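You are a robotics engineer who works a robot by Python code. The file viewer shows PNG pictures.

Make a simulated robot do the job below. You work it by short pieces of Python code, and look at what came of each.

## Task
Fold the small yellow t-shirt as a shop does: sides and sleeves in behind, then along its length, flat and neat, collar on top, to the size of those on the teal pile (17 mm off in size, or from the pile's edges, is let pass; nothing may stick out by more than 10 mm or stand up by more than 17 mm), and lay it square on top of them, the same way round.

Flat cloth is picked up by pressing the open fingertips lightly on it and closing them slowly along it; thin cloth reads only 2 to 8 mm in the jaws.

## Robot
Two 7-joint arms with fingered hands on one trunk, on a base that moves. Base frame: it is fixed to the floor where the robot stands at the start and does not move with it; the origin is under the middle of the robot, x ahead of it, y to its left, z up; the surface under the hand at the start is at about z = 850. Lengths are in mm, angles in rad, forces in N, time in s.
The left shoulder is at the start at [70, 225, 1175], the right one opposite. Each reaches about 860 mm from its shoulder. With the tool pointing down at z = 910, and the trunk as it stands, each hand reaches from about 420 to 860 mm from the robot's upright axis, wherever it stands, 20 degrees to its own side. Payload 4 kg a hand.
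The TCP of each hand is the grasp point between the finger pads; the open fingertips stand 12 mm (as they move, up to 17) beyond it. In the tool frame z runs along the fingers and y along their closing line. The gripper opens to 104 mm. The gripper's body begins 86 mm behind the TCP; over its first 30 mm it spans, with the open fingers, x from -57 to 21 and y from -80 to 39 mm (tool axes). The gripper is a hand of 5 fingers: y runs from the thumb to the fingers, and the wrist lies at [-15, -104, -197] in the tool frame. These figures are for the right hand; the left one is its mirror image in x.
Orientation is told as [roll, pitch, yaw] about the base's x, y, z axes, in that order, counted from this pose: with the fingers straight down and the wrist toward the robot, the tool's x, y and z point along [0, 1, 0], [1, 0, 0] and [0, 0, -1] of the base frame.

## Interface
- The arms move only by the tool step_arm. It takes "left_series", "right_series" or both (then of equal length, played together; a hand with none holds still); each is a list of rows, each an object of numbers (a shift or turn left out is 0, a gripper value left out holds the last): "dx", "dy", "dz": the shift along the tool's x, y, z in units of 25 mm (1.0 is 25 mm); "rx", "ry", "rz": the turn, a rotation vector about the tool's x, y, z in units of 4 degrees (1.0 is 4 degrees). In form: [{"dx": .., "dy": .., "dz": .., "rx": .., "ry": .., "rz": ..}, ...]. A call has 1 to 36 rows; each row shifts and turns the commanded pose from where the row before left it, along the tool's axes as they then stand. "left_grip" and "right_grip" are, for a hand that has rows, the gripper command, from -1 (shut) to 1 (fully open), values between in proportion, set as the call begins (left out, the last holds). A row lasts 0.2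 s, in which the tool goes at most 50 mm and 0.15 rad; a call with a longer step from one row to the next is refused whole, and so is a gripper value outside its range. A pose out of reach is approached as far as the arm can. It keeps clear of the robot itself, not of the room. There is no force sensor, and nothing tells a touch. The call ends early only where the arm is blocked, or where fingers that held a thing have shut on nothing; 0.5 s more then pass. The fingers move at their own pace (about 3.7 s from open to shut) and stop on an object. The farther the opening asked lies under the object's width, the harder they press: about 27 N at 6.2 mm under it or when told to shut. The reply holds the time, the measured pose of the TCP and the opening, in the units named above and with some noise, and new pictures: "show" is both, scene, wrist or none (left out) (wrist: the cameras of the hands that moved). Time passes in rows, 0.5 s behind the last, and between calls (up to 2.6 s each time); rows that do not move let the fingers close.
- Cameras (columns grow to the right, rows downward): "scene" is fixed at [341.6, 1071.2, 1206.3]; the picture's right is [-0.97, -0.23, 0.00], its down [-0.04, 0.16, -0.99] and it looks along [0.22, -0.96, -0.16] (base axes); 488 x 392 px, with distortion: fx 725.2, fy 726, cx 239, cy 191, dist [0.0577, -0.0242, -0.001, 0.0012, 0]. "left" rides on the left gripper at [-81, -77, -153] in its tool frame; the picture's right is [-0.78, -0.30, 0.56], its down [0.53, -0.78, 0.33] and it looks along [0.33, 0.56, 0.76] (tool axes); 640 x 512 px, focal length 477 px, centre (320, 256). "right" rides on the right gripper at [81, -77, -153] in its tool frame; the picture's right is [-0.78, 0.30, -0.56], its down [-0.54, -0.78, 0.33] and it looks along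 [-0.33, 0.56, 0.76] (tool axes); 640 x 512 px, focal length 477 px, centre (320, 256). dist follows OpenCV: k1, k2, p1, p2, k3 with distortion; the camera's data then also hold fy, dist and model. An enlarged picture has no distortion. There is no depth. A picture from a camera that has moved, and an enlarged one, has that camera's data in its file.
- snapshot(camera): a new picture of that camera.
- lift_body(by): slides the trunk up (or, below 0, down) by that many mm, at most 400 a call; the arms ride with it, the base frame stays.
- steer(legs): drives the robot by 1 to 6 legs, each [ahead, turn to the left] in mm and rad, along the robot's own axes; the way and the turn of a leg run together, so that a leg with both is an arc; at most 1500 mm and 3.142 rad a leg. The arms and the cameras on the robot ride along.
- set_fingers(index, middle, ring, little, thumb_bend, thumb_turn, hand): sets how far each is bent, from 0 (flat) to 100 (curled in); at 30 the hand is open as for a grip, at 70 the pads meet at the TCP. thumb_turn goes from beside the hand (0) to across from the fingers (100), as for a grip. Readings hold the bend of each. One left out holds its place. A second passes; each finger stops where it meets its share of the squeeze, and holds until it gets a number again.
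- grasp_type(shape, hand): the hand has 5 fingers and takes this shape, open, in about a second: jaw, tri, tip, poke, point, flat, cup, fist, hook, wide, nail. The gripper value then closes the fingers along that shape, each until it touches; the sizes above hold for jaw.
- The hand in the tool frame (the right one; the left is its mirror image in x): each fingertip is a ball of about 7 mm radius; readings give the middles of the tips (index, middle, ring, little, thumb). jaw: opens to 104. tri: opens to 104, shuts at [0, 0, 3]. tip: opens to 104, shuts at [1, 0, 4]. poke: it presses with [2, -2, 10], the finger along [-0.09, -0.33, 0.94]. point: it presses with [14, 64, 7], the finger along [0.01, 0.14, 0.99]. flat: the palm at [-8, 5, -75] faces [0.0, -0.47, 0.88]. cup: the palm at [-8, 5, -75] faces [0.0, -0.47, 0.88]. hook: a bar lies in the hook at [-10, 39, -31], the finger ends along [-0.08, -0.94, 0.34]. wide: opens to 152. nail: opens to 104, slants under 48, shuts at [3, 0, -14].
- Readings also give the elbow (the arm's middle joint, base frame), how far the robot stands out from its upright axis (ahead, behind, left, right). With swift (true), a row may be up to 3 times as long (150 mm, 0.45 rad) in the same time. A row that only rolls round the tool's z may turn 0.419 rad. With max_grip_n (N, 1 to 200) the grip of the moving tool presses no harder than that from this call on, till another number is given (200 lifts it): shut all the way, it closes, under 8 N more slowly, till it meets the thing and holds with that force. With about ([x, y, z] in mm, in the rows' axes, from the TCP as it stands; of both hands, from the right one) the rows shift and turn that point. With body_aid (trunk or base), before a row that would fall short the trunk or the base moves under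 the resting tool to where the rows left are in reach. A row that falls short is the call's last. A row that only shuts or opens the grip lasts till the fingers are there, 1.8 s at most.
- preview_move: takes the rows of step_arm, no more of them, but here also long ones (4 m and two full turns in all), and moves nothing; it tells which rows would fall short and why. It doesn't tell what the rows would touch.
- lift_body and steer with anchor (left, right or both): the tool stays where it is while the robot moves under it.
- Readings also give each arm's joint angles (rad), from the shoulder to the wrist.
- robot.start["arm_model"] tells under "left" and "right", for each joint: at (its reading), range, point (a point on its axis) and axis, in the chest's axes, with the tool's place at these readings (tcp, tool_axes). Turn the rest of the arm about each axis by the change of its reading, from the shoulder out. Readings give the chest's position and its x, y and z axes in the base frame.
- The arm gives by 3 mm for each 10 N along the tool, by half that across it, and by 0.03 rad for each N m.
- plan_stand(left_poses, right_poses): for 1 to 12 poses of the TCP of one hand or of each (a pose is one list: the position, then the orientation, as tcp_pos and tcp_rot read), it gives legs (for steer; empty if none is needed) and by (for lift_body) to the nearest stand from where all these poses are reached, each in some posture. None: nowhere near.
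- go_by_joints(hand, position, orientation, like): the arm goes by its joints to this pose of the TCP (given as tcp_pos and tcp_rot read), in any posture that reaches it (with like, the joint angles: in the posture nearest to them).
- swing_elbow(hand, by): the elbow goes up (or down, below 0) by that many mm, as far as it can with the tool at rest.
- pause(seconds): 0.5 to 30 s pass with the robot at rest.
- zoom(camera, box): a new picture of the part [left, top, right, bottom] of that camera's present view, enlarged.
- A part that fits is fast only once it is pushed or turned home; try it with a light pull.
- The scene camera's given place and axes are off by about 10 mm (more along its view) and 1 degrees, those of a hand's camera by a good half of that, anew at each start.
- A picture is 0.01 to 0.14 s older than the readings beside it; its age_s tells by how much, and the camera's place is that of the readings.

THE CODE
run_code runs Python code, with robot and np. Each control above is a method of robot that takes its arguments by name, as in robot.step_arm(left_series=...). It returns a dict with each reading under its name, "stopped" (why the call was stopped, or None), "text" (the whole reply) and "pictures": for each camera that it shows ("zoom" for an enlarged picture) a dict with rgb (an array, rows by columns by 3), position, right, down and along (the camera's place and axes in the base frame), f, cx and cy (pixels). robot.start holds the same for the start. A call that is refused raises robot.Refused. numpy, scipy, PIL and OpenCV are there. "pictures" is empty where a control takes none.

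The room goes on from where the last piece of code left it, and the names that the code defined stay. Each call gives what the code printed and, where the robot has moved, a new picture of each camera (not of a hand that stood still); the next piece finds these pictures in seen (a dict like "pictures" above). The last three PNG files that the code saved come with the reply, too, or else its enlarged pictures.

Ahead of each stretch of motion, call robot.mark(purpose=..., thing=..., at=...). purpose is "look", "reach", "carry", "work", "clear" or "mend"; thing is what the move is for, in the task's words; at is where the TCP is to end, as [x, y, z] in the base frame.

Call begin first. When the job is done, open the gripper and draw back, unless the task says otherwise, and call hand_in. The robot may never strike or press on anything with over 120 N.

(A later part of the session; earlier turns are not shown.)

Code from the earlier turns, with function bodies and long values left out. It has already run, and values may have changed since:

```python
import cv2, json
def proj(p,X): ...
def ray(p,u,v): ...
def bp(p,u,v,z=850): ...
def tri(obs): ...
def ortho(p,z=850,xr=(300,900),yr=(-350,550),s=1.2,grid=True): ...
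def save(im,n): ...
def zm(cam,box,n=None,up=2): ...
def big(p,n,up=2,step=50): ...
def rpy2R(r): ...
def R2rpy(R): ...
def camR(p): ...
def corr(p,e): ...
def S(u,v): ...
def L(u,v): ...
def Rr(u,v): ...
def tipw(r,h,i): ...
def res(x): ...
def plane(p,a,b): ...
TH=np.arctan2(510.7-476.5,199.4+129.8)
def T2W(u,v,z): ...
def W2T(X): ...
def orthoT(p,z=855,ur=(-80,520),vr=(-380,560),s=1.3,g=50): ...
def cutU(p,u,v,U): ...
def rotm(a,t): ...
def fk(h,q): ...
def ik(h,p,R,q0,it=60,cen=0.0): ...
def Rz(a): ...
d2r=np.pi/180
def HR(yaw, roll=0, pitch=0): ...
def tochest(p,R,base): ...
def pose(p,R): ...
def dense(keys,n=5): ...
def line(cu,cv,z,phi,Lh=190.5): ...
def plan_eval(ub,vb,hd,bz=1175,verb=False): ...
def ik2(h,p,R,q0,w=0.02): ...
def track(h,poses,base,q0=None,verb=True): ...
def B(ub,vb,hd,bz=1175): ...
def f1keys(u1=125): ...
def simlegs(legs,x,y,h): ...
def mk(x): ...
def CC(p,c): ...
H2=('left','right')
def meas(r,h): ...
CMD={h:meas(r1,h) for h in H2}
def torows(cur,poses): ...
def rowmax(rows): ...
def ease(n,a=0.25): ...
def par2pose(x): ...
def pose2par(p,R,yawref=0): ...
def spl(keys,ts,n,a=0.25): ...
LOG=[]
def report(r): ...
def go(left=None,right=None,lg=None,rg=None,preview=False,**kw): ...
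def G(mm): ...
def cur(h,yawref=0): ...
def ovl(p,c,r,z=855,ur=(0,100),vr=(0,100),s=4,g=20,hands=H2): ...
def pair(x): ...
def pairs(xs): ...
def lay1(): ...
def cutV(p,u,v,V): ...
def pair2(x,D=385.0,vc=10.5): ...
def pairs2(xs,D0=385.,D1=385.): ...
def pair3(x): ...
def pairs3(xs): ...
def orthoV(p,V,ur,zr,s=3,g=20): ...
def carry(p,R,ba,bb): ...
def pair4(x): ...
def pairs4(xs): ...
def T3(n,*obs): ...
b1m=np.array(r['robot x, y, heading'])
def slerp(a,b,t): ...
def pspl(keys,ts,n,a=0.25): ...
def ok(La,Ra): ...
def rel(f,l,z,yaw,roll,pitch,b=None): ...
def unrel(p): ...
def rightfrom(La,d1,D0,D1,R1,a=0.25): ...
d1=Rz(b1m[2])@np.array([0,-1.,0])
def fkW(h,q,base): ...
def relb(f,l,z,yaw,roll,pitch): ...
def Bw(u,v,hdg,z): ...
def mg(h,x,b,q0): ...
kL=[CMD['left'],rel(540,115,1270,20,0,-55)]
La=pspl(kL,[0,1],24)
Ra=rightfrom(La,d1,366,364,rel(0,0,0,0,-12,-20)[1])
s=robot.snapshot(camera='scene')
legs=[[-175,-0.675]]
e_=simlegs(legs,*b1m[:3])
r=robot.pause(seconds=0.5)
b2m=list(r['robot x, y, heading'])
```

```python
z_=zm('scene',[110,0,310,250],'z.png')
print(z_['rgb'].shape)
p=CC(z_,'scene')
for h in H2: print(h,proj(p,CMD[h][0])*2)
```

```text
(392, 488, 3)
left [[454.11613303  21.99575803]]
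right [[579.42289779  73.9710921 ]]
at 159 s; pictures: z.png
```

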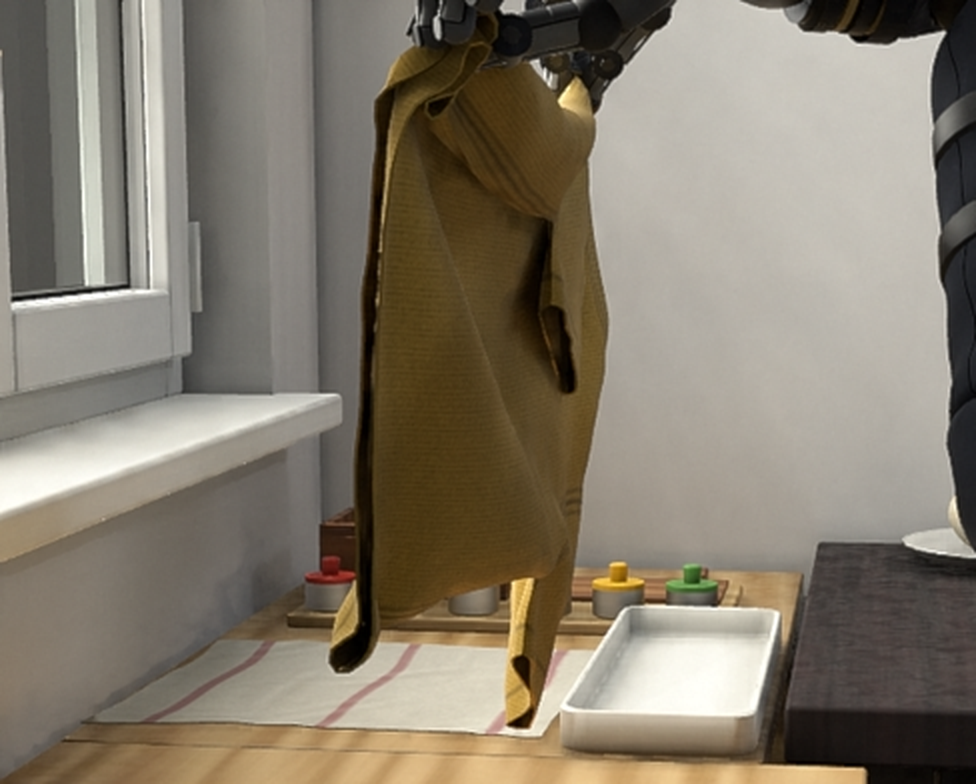

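```python
print('tip',cutV(p,520/2,725/2,-80),'hem corner',cutV(p,345/2,670/2,215),'near sleeve',cutV(p,565/2,390/2,-80))
print(cur('left',20).round(1),cur('right',0).round(1))
l0=cur('left',20);r0=cur('right',0)
def both(uL,zL,uR,zR,D=364,vL=201):
    dv=np.sqrt(D*D-(uL-uR)**2-(zL-zR)**2);return [uL,vL,zL],[uR,vL-dv,zR]
KL=[l0];KR=[r0]
for (uL,zL,uR,zR,oL,oR) in [(250,1255,275,1255,(20,0,-55),(3,-12,-25)),(305,1200,345,1200,(20,0,-52),(6,-12,-28)),(220,1100,260,1100,(18,2,-46),(6,-12,-26)),(105,975,145,975,(14,6,-38),(6,-12,-24)),(35,900,75,900,(10,10,-31),(6,-12,-22))]:
    a,b=both(uL,zL,uR,zR);KL.append(np.r_[a,oL]);KR.append(np.r_[b,oR])
La=list(spl(KL[:4],[0,0.42,0.66,1],20));Ra=list(spl(KR[:4],[0,0.42,0.66,1],20))
base=(b2m[0],b2m[1],b2m[2],1299.5);r=LOG[-1]
track('left',[par2pose(k) for k in KL],base,np.array(r['left_joint angles']));track('right',[par2pose(k) for k in KR],base,np.array(r['right_joint angles']))
print(ok(La,Ra))
```

```text
tip [136. -80. 938.] hem corner [ 158.  215. 1027.] near sleeve [ 113.  -80. 1111.]
[ 116.   201.6 1270.    20.1   -0.   -55. ] [ 116.6 -162.4 1270.     0.1  -12.   -20. ]
left [ 116.  202. 1270.] err 0.0 0.000 margin 0.25 [ 0.63  0.03 -0.71  2.26  2.29  1.62 -2.59] elbow [-147.  309. 1042.]
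left [ 250.  201. 1255.] err 0.0 0.000 margin 0.45 [ 0.78  0.06 -0.62  1.81  2.42  1.34 -2.36] elbow [-111.  319. 1076.]
left [ 305.  201. 1200.] err 0.0 0.000 margin 0.45 [ 0.8   0.05 -0.61  1.56  2.42  1.21 -2.22] elbow [-107.  317. 1081.]
left [ 220.  201. 1100.] err 0.0 0.000 margin 0.51 [ 0.5   0.12 -0.67  1.81  2.36  1.29 -2.2 ] elbow [-182.  337. 1019.]
left [105. 201. 975.] err 0.0 0.000 margin 0.54 [ 0.17  0.23 -0.79  1.97  2.24  1.33 -2.09] elbow [-287.  373.  982.]
left [ 35. 201. 900.] err 0.0 0.000 margin 0.54 [ 0.    0.29 -0.86  1.97  2.2   1.34 -2.03] elbow [-341.  391.  979.]
right [ 117. -162. 1270.] err 0.0 0.000 margin 0.32 [ 2.15  1.02 -1.81  2.2   0.97 -1.4   1.18] elbow [-193. -411. 1399.]
right [ 275. -162. 1255.] err 0.0 0.000 margin 0.71 [ 1.97  0.8  -1.85  1.67  0.82 -1.03  1.07] elbow [-126. -362. 1388.]
right [ 345. -161. 1200.] err 0.0 0.000 margin 0.70 [ 1.8   0.69 -1.87  1.41  0.68 -0.79  1.1 ] elbow [ -92. -334. 1355.]
right [ 260. -161. 1100.] err 0.0 0.000 margin 0.68 [ 1.65  0.86 -1.89  1.76  0.37 -0.93  1.36] elbow [-123. -376. 1311.]
right [ 145. -161.  975.] err 0.0 0.000 margin 0.49 [ 1.37  0.97 -1.97  2.03 -0.03 -1.1   1.64] elbow [-157. -400. 1252.]
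right [  75. -161.  900.] err 0.0 0.000 margin 0.45 [ 1.14  0.98 -2.01  2.06 -0.26 -1.2   1.76] elbow [-175. -403. 1209.]
left 20 [25.335  0.02 ]
right 20 [29.399  0.026]
True
at 159 s; pictures: scene
```

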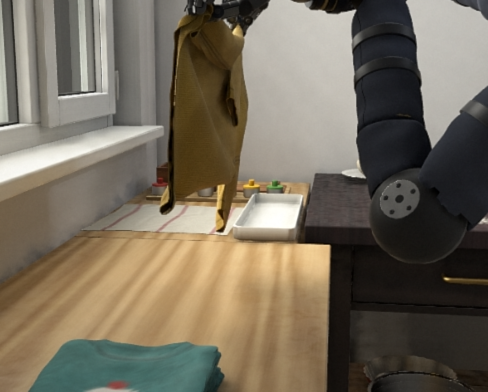

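```python
KL=[l0];KR=[r0]
for (uL,zL,uR,zR,oL,oR) in [(255,1252,268,1252,(20,0,-55),(2,-12,-25)),(322,1195,342,1195,(20,0,-52),(3,-12,-28)),(240,1100,260,1100,(18,2,-46),(3,-12,-26)),(150,1003,170,1003,(14,6,-40),(3,-12,-24))]:
    a,b=both(uL,zL,uR,zR);KL.append(np.r_[a,oL]);KR.append(np.r_[b,oR])
La=list(spl(KL,[0,0.3,0.52,0.76,1],28,0.18));Ra=list(spl(KR,[0,0.3,0.52,0.76,1],28,0.18))
if ok(La,Ra):
    robot.mark(purpose='mend',thing='yellow t-shirt: lay it flat, face up, to refold it',at=T2W(30,201,874).tolist())
    r=go(La,Ra);z_=zm('scene',[60,100,340,330],'z.png')
```

```text
left 28 [26.905  0.022]
right 28 [26.905  0.014]
t 165.3 stopped None
left meas [ 154.5  202.3 1002.4   13.4    6.3  -40.2] meas-cmd [ 4.5  1.3 -0.6 -0.6  0.3 -0.2] open 0.0 q [0.32, 0.25, -0.8, 1.9, 2.33, 1.33, -2.09]
right meas [ 171.4 -160.7 1001.1    2.9  -11.9  -23.7] meas-cmd [ 1.4  1.8 -1.9 -0.1  0.1  0.3] open 0.0 q [1.46, 0.92, -1.97, 1.99, 0.1, -1.14, 1.61]
at 165 s; pictures: scene, right, left, z.png
```

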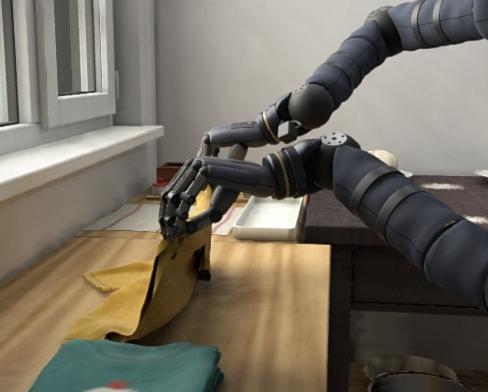

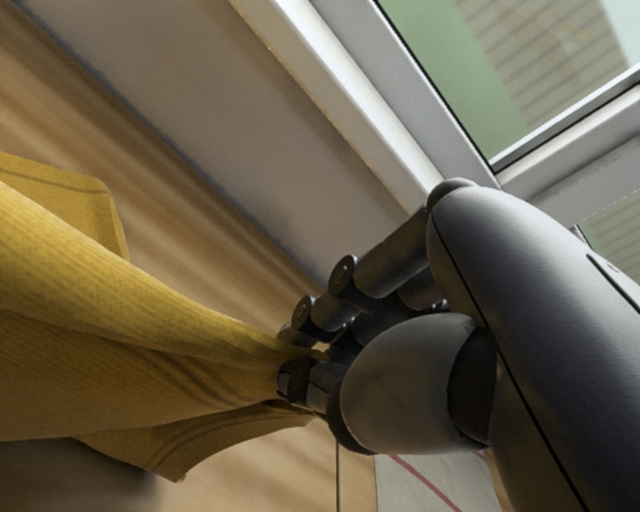

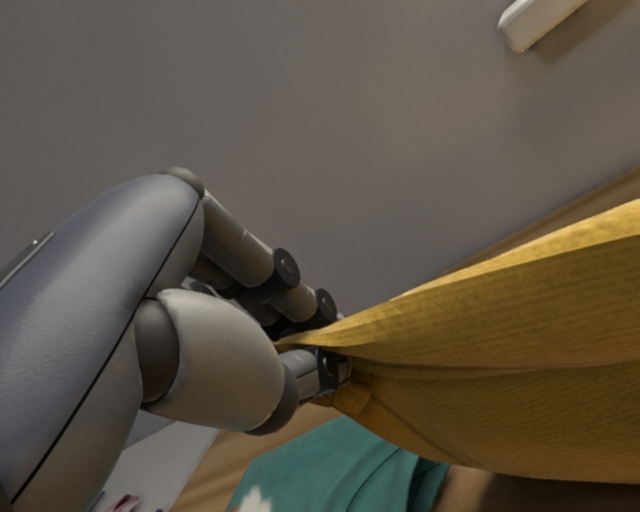

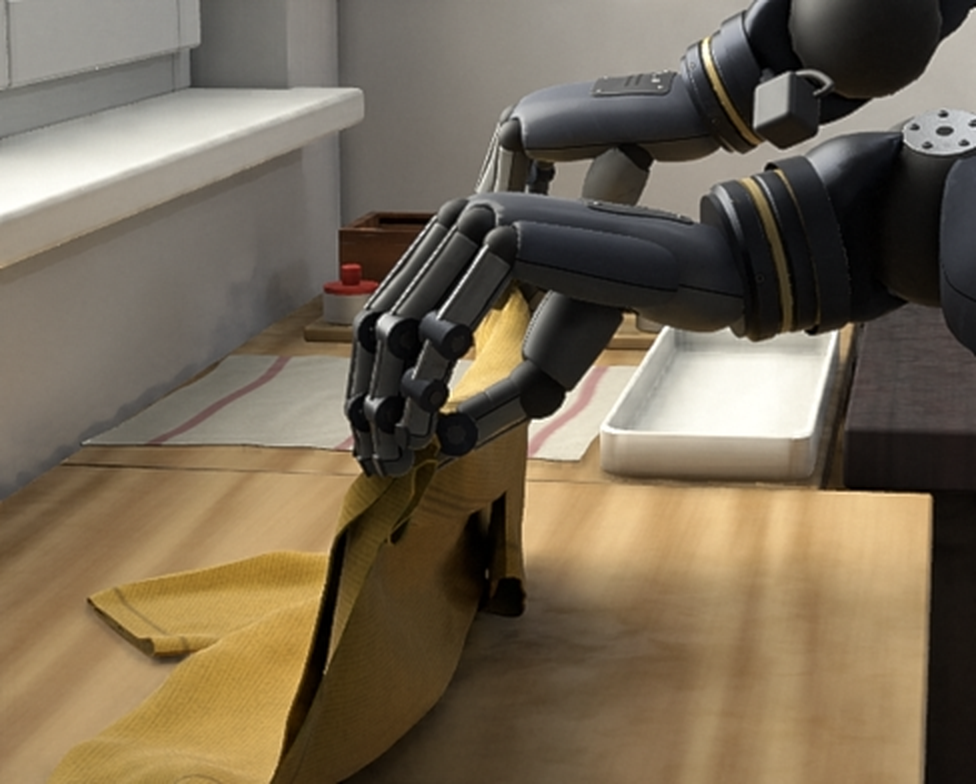

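```python
p=CC(z_,'scene')
for n_,(a,b) in dict(tip=(88,598),sl2=(155,657),armpit=(195,655),near_tip=(510,612)).items(): print(n_,W2T(bp(p,a/2,b/2,852)).round())
za=zm('scene',[130,190,240,300],'a.png');zb=zm('left',[220,250,640,512],'b.png');zc=zm('right',[0,180,420,512],'c.png')
ps=robot.snapshot(camera='scene')['pictures']['scene'];print(W2T(bp(CC(ps,'scene'),62,341,855)))
```

```text
tip [373. -87. 852.]
sl2 [310.  -0. 852.]
armpit [293.  -6. 852.]
near_tip [161. -92. 852.]
[297.00063776 206.00639115 855.        ]
at 166 s; pictures: a.png, b.png, c.png
```

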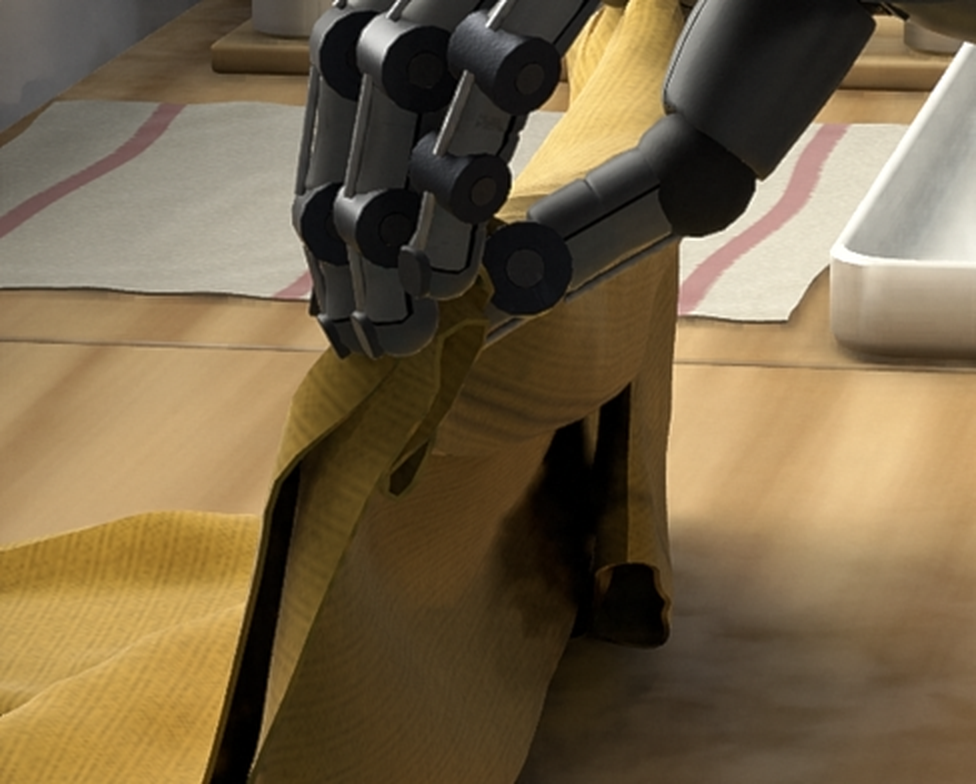

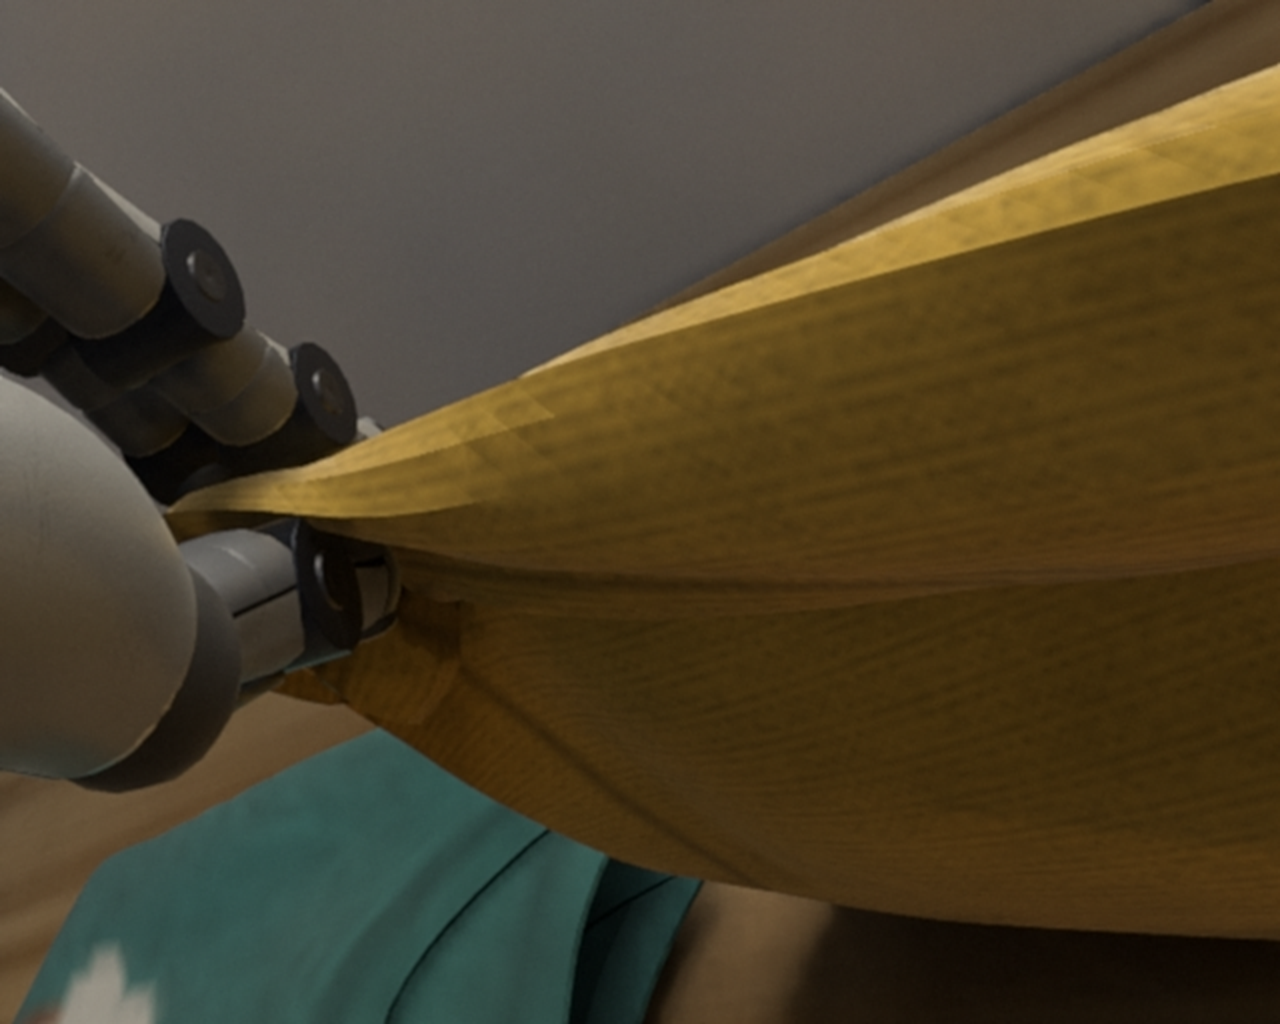

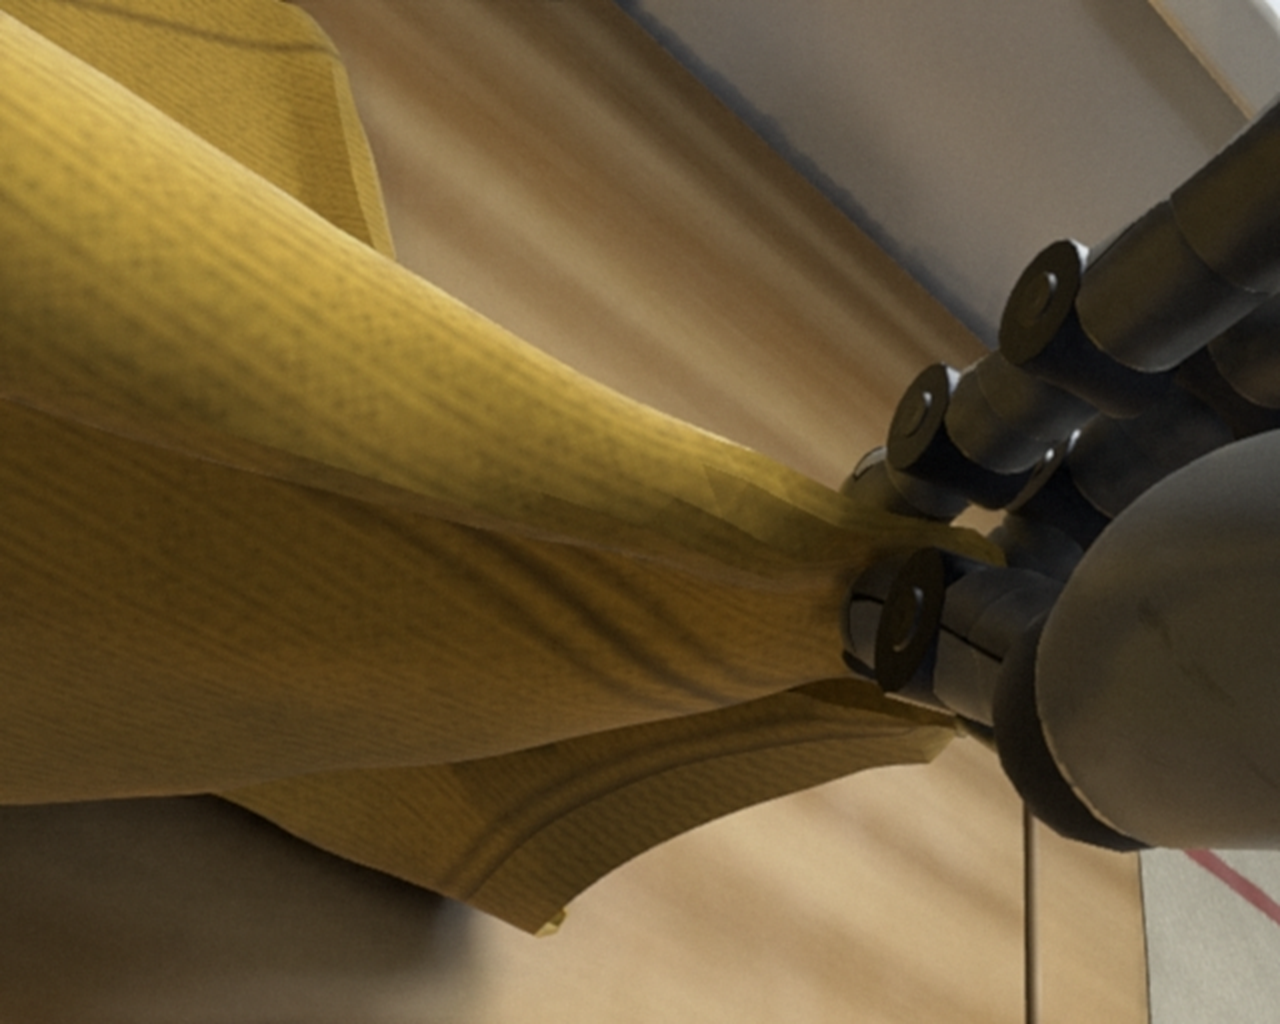

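```python
def keysB(rows,D=364):
    KL=[cur('left',20)];KR=[cur('right',0)]
    for (uL,zL,uR,zR,oL,oR) in rows:
        a,b=both(uL,zL,uR,zR,D);KL.append(np.r_[a,oL]);KR.append(np.r_[b,oR])
    return KL,KR
KL,KR=keysB([(262,1130,280,1130,(18,2,-48),(2,-12,-28)),(378,1203,395,1203,(18,0,-52),(2,-12,-33))])
La=list(spl(KL,[0,0.53,1],16,0.3));Ra=list(spl(KR,[0,0.53,1],16,0.3))
if ok(La,Ra):
    robot.mark(purpose='mend',thing='yellow t-shirt: lay it face up with the near fold in line with the pile',at=T2W(100,201,876).tolist())
    r=go(La,Ra);z_=zm('scene',[0,0,320,330],'z.png');p=CC(z_,'scene')
```

```text
left 16 [28.554  0.026]
right 16 [28.336  0.016]
t 169.6 stopped None
left meas [ 383.   199.7 1201.9   17.4    0.4  -52.1] meas-cmd [ 5.  -1.3 -1.1 -0.6  0.4 -0.1] open 0.0 q [0.98, 0.04, -0.64, 1.22, 2.47, 1.02, -2.09]
right meas [ 397.7 -161.2 1199.6    2.3  -12.2  -32.8] meas-cmd [ 2.7  1.4 -3.4  0.3 -0.2  0.2] open 0.0 q [1.74, 0.56, -1.85, 1.18, 0.57, -0.74, 1.19]
at 170 s; pictures: scene, right, left, z.png
```

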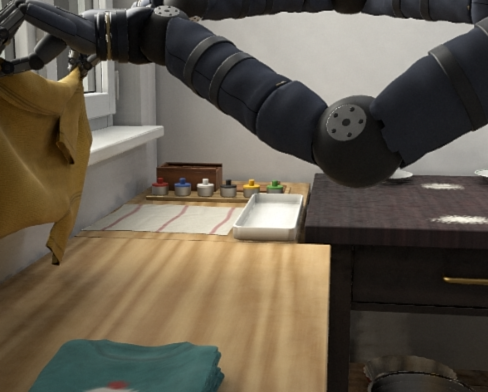

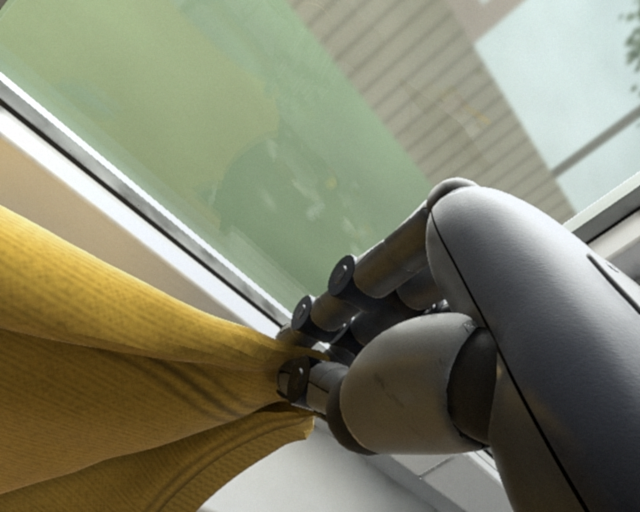

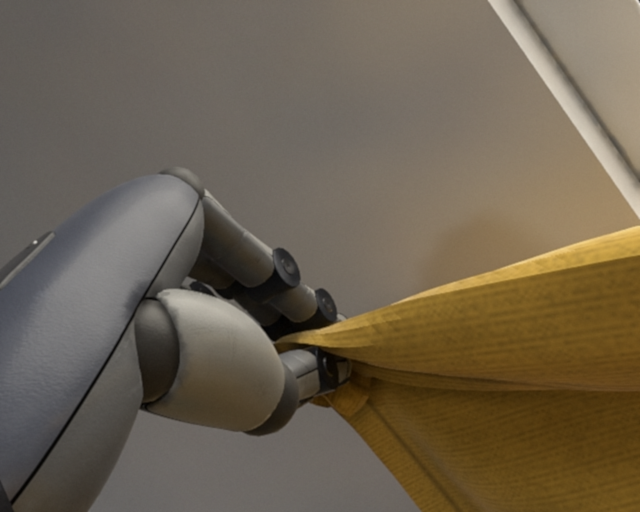

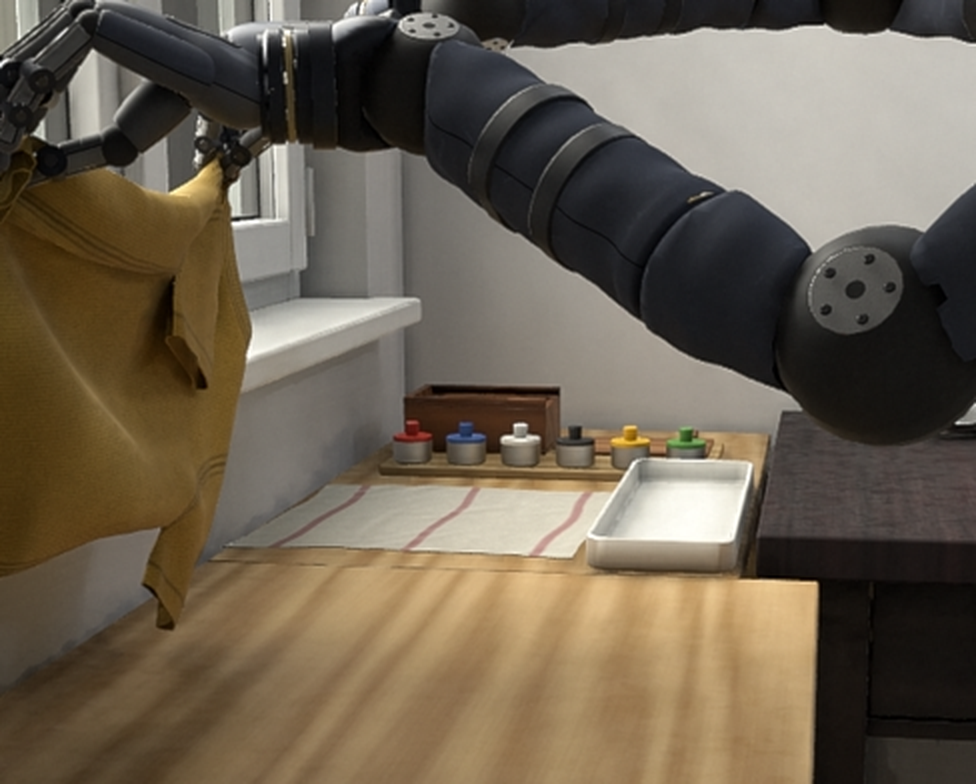

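```python
print('tip',cutV(p,165/2,628/2,-85))
KL,KR=keysB([(325,1140,345,1140,(17,2,-49),(2,-12,-30)),(246,1003,256,1003,(14,6,-40),(1,-12,-25))],369)
La=list(spl(KL,[0,0.34,1],15,0.25));Ra=list(spl(KR,[0,0.34,1],15,0.25))
if ok(La,Ra):
    r=go(La,Ra);z_=zm('scene',[0,120,280,350],'z.png');p=CC(z_,'scene')
```

```text
tip [418. -85. 870.]
left 15 [21.413  0.024]
right 15 [22.16   0.013]
t 174.1 stopped None
left meas [ 250.6  202.4 1001.9   13.7    6.2  -40.2] meas-cmd [ 4.6  1.4 -1.1 -0.3  0.2 -0.2] open 0.0 q [0.52, 0.16, -0.74, 1.56, 2.41, 1.18, -2.06]
right meas [ 257.9 -166.4 1000.     0.9  -12.   -24.8] meas-cmd [ 1.9  1.4 -3.  -0.1  0.   0.2] open 0.0 q [1.47, 0.77, -1.94, 1.66, 0.18, -0.98, 1.58]
at 174 s; pictures: scene, right, left, z.png
```

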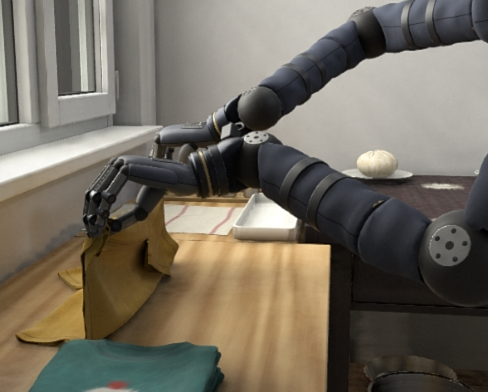

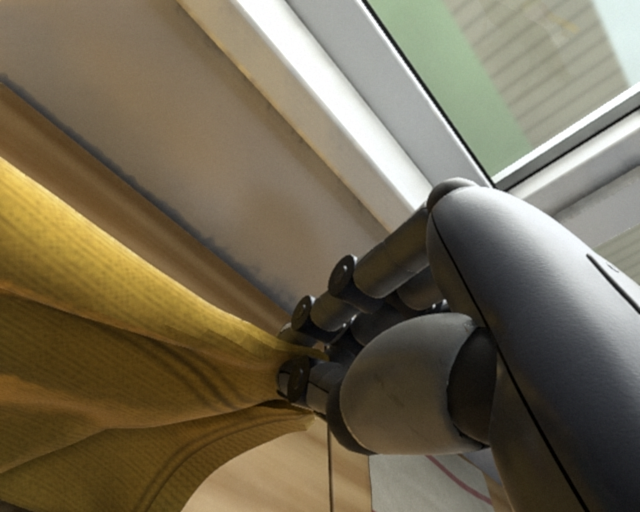

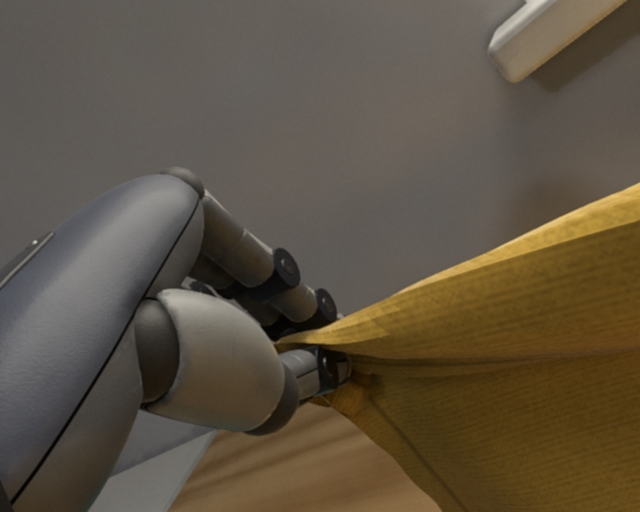

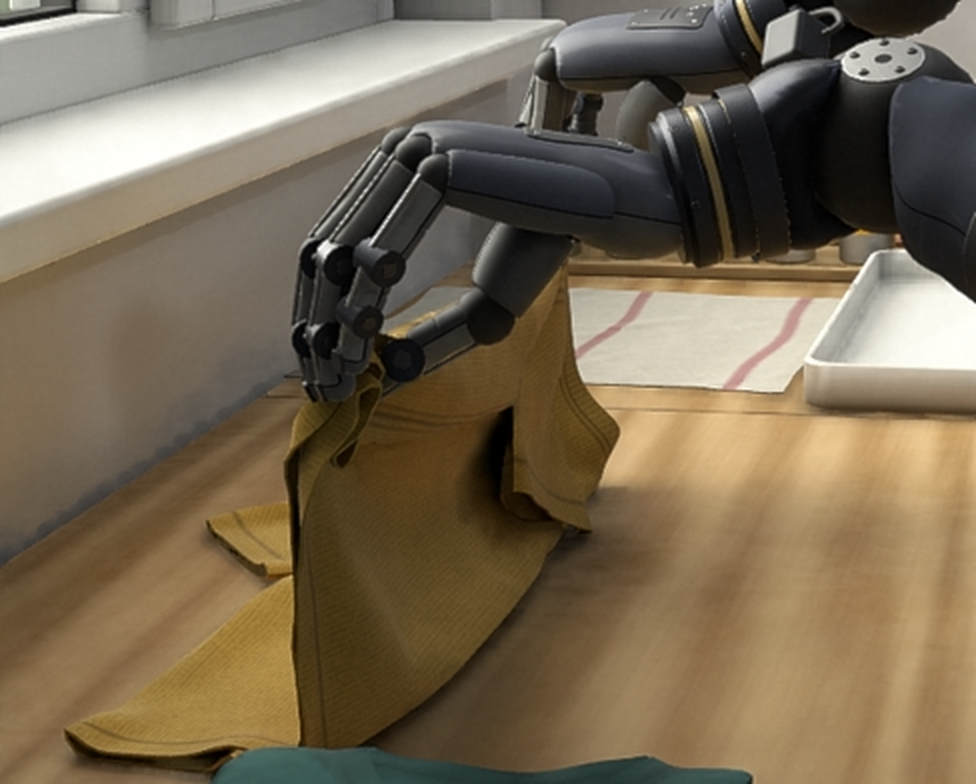

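```python
for n_,(a,b) in dict(tip=(207,523),sl2=(262,575),hem=(66,735)).items(): print(n_,W2T(bp(p,a/2,b/2,854)).round())
print('near tip',cutV(p,590/2,530/2,-88),'lower corner',cutV(p,505/2,510/2,-15),'bulge',cutV(p,618/2,430/2,-215))
za=zm('scene',[110,225,200,300],'a.png')
```

```text
tip [416. -87. 854.]
sl2 [359.  -9. 854.]
hem [364. 195. 854.]
near tip [222. -88. 858.] lower corner [245. -15. 888.] bulge [ 235. -215.  876.]
at 175 s; pictures: a.png
```

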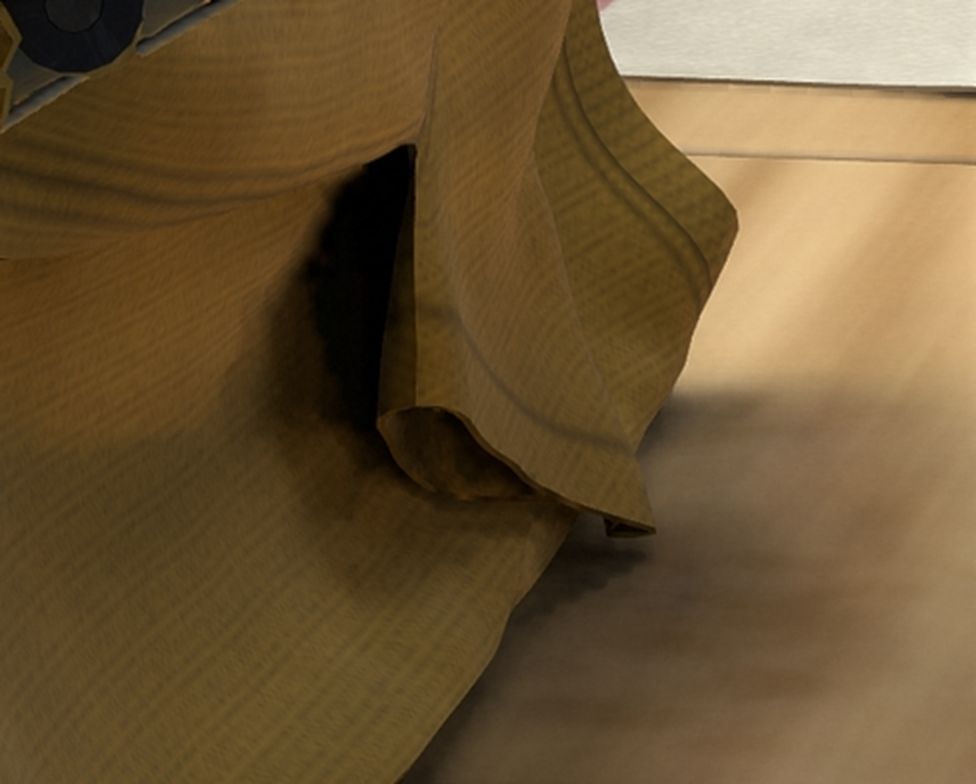

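```python
KL,KR=keysB([(222,1001,226,1001,(14,6,-39),(1,-12,-25)),(188,975,186,975,(13,7,-37),(0,-12,-25)),(144,927,136,924,(10,9,-34),(0,-12,-26)),(98,877,84,872,(7,10,-31),(0,-12,-28))],369)
La=list(spl(KL,[0,0.15,0.36,0.68,1],18,0.2));Ra=list(spl(KR,[0,0.15,0.36,0.68,1],18,0.2))
if ok(La,Ra):
    r=go(La,Ra);z_=zm('scene',[30,170,310,392],'z.png');p=CC(z_,'scene')
```

```text
left 18 [15.203  0.015]
right 18 [16.692  0.008]
t 178.6 stopped None
left meas [102.3 203.8 876.1   6.4  10.3 -31.2] meas-cmd [ 4.3  2.8 -0.9 -0.6  0.3 -0.2] open 0.0 q [0.16, 0.31, -0.86, 1.78, 2.32, 1.2, -1.96]
right meas [  85.  -165.9  870.9   -0.   -11.9  -27.4] meas-cmd [ 1.   1.8 -1.1 -0.   0.1  0.6] open 0.0 q [1.09, 0.86, -2.08, 1.94, -0.36, -1.34, 1.95]
at 179 s; pictures: scene, right, left, z.png
```

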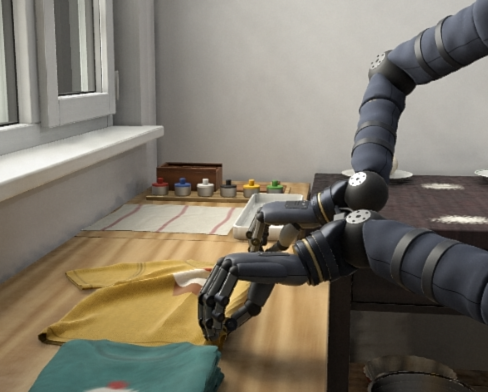

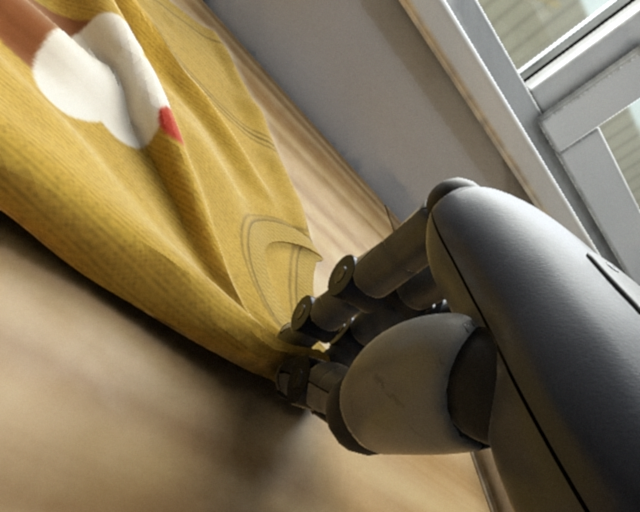

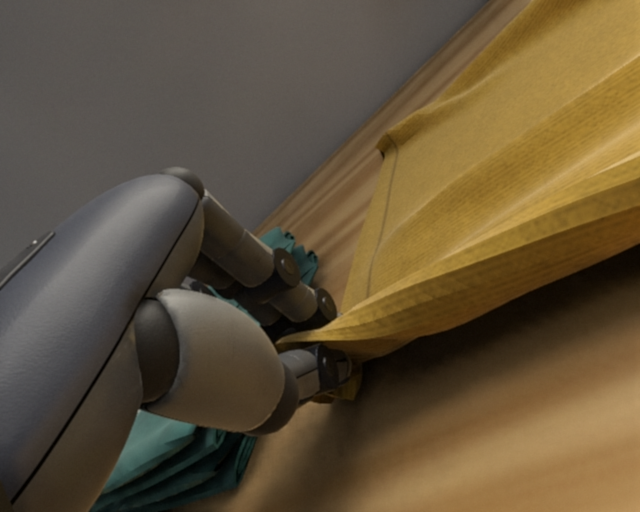

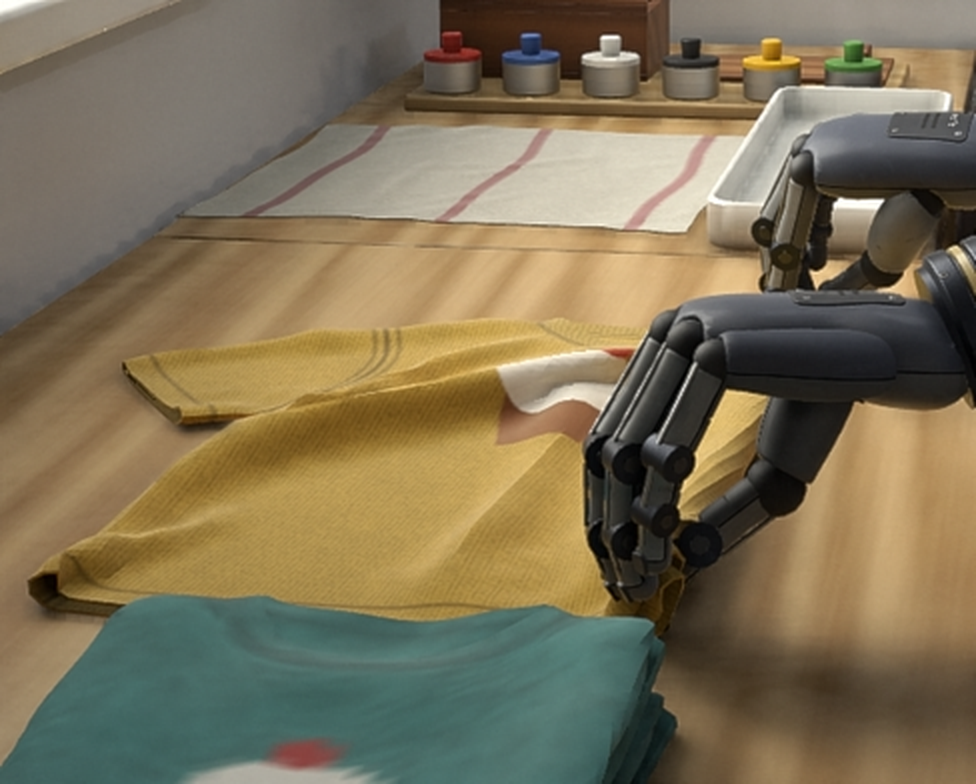

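```python
r=LOG[-1]
pl=robot.snapshot(camera='left')['pictures']['left'];pr=robot.snapshot(camera='right')['pictures']['right']
a=ovl(pr,'right',r,z=858,ur=(20,440),vr=(-240,240),s=1.6,g=50);b=ovl(pl,'left',r,z=858,ur=(20,440),vr=(-240,240),s=1.6,g=50);c=orthoT(p,z=858,ur=(20,440),vr=(-240,240),s=1.6,g=50)
save(a,'a.png');save(b,'b.png');save(c,'c.png')
```

```text
at 179 s; pictures: a.png, b.png, c.png
```

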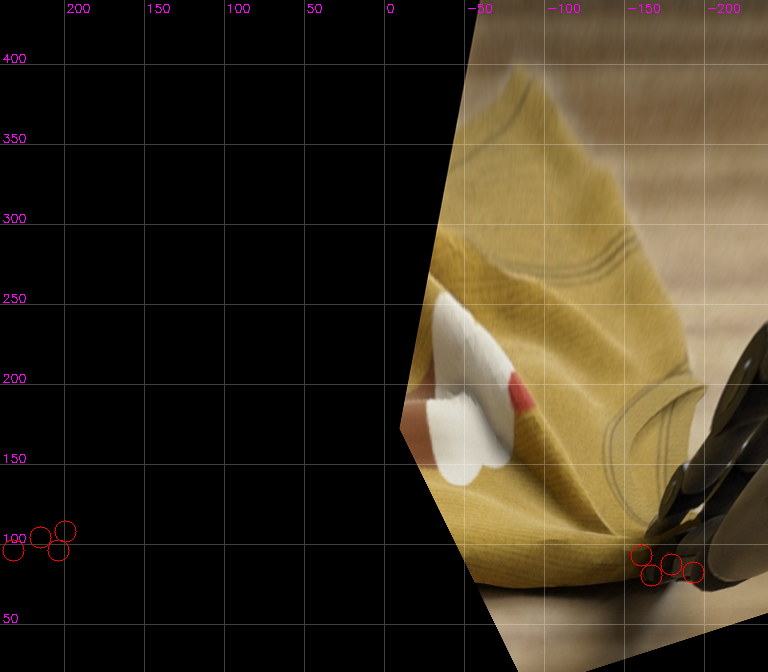

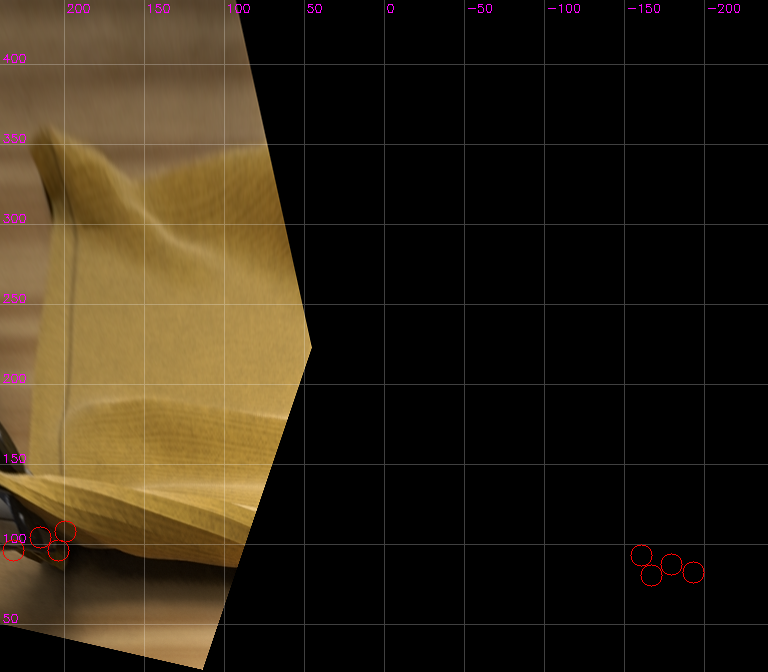

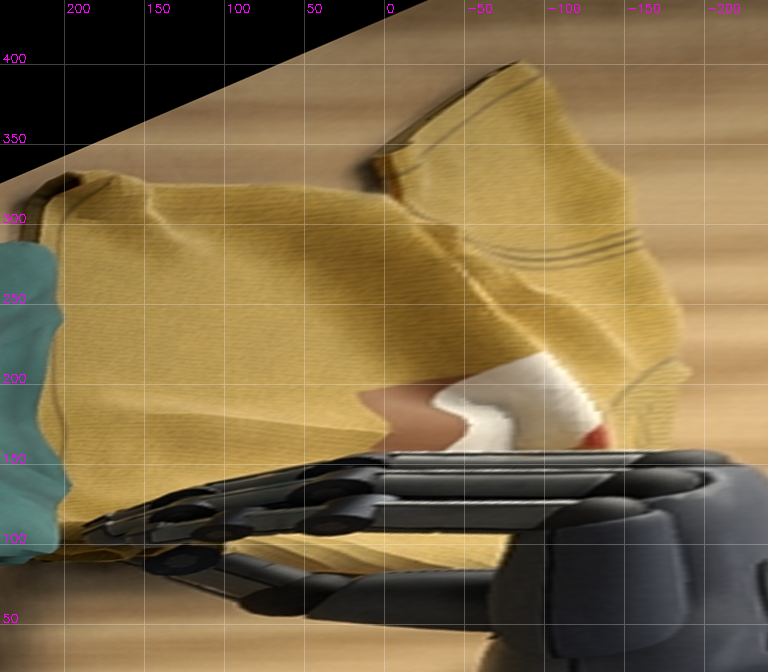

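```python
l0=cur('left',7);r0=cur('right',0)
La=[l0+[0,0,min(4,i+1),0,0,0] for i in range(8)];Ra=[r0+[0,0,min(4,i+1),0,0,0] for i in range(8)]
La+=list(spl([La[-1],l0+[-22,2,22,0,0,0],l0+[-28,0,65,0,0,2],[90,190,1020,5,8,-25]],[0,0.25,0.5,1],14,0.25))
Ra+=list(spl([Ra[-1],r0+[-20,-3,22,0,0,2],r0+[-20,-6,62,0,0,12],[130,-175,1010,0,-12,-2]],[0,0.25,0.5,1],14,0.25))
if ok(La,Ra):
    robot.mark(purpose='clear',thing='yellow t-shirt: let go of the near side fold',at=T2W(90,190,1020).tolist())
    r=go(La,Ra,G(46),G(46));z_=zm('scene',[30,190,290,392],'z.png');p=CC(z_,'scene')
```

```text
left 22 [17.63  0.02]
right 22 [21.827  0.075]
t 183.5 stopped None
left meas [  94.6  191.7 1019.4    4.6    8.4  -25.1] meas-cmd [ 4.6  1.7 -0.6 -0.4  0.4 -0.1] open 46.5 q [0.31, 0.26, -0.75, 2.16, 2.66, 1.56, -2.41]
right meas [ 132.2 -173.6 1008.5   -0.   -11.9   -2. ] meas-cmd [ 2.2  1.4 -1.5 -0.   0.1 -0. ] open 45.4 q [1.61, 0.94, -1.93, 1.98, 0.7, -1.18, 1.27]
at 183 s; pictures: scene, right, left, z.png
```

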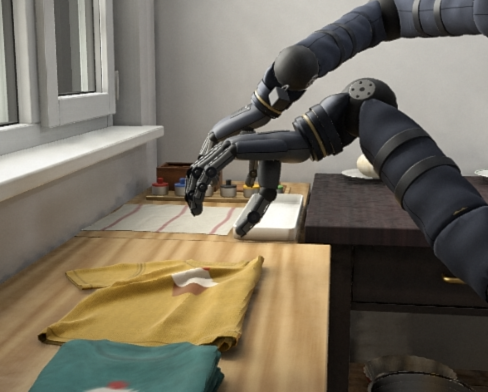

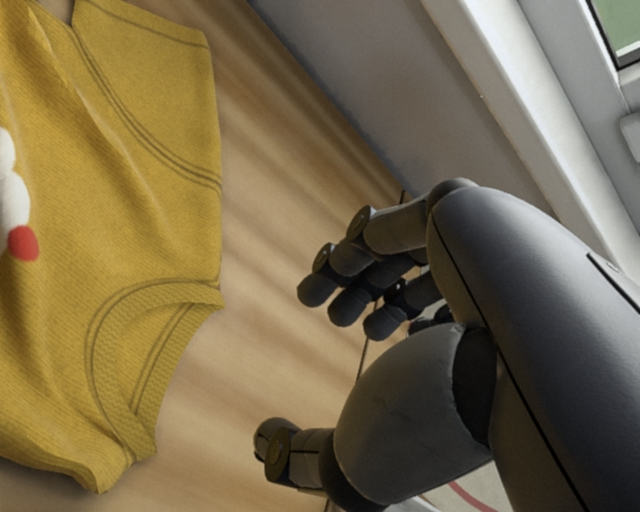

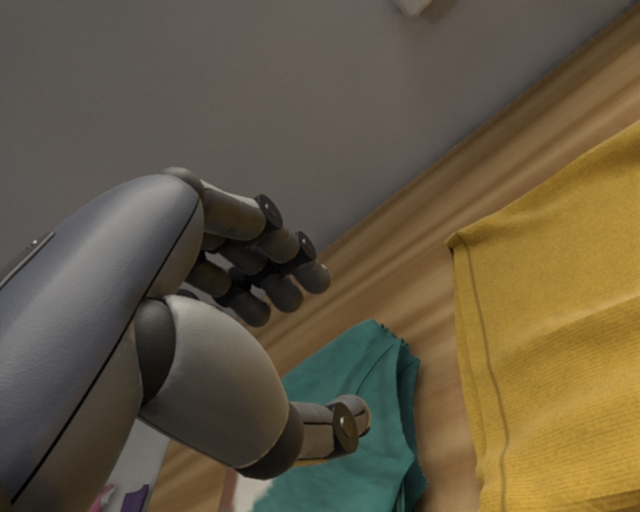

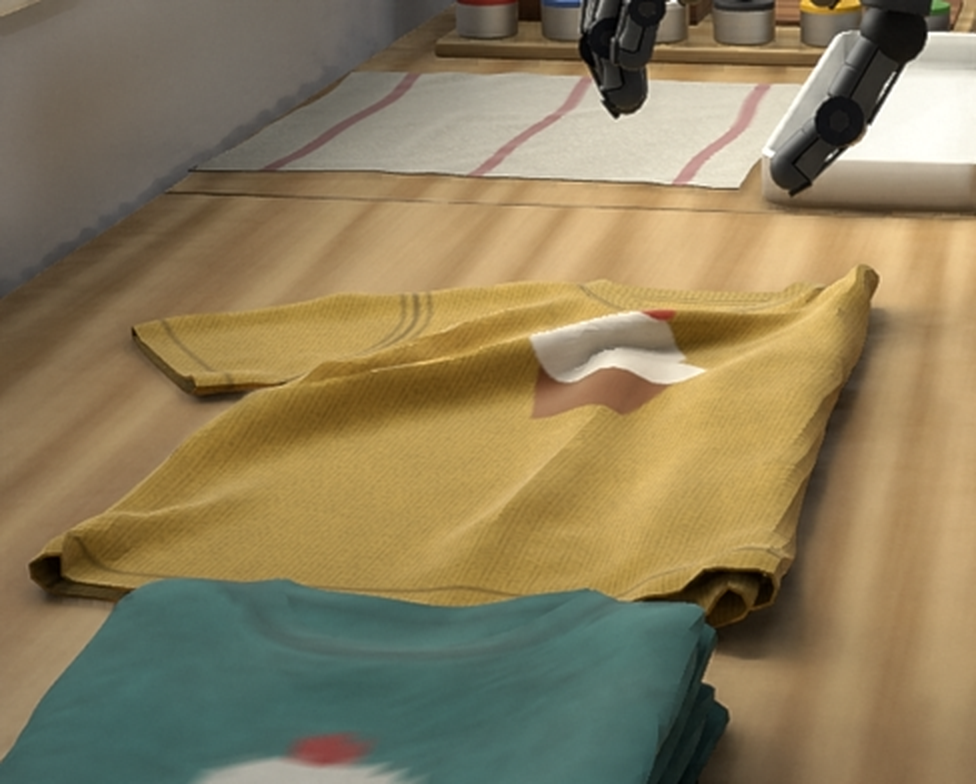

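```python
r=LOG[-1]
pl=robot.snapshot(camera='left')['pictures']['left'];pr=robot.snapshot(camera='right')['pictures']['right']
a=orthoT(CC(pr,'right'),z=856,ur=(40,440),vr=(-240,260),s=1.6,g=50);b=orthoT(CC(pl,'left'),z=856,ur=(40,440),vr=(-240,260),s=1.6,g=50);c=orthoT(p,z=856,ur=(40,440),vr=(-240,260),s=1.6,g=50)
m=np.where(a.sum(2,keepdims=True)>200,a,b);save(np.hstack([m,c]),'a.png')
zb=zm('scene',[185,305,265,369],'b.png');zc=zm('scene',[205,240,285,304],'c.png')
```

```text
at 183 s; pictures: a.png, b.png, c.png
```

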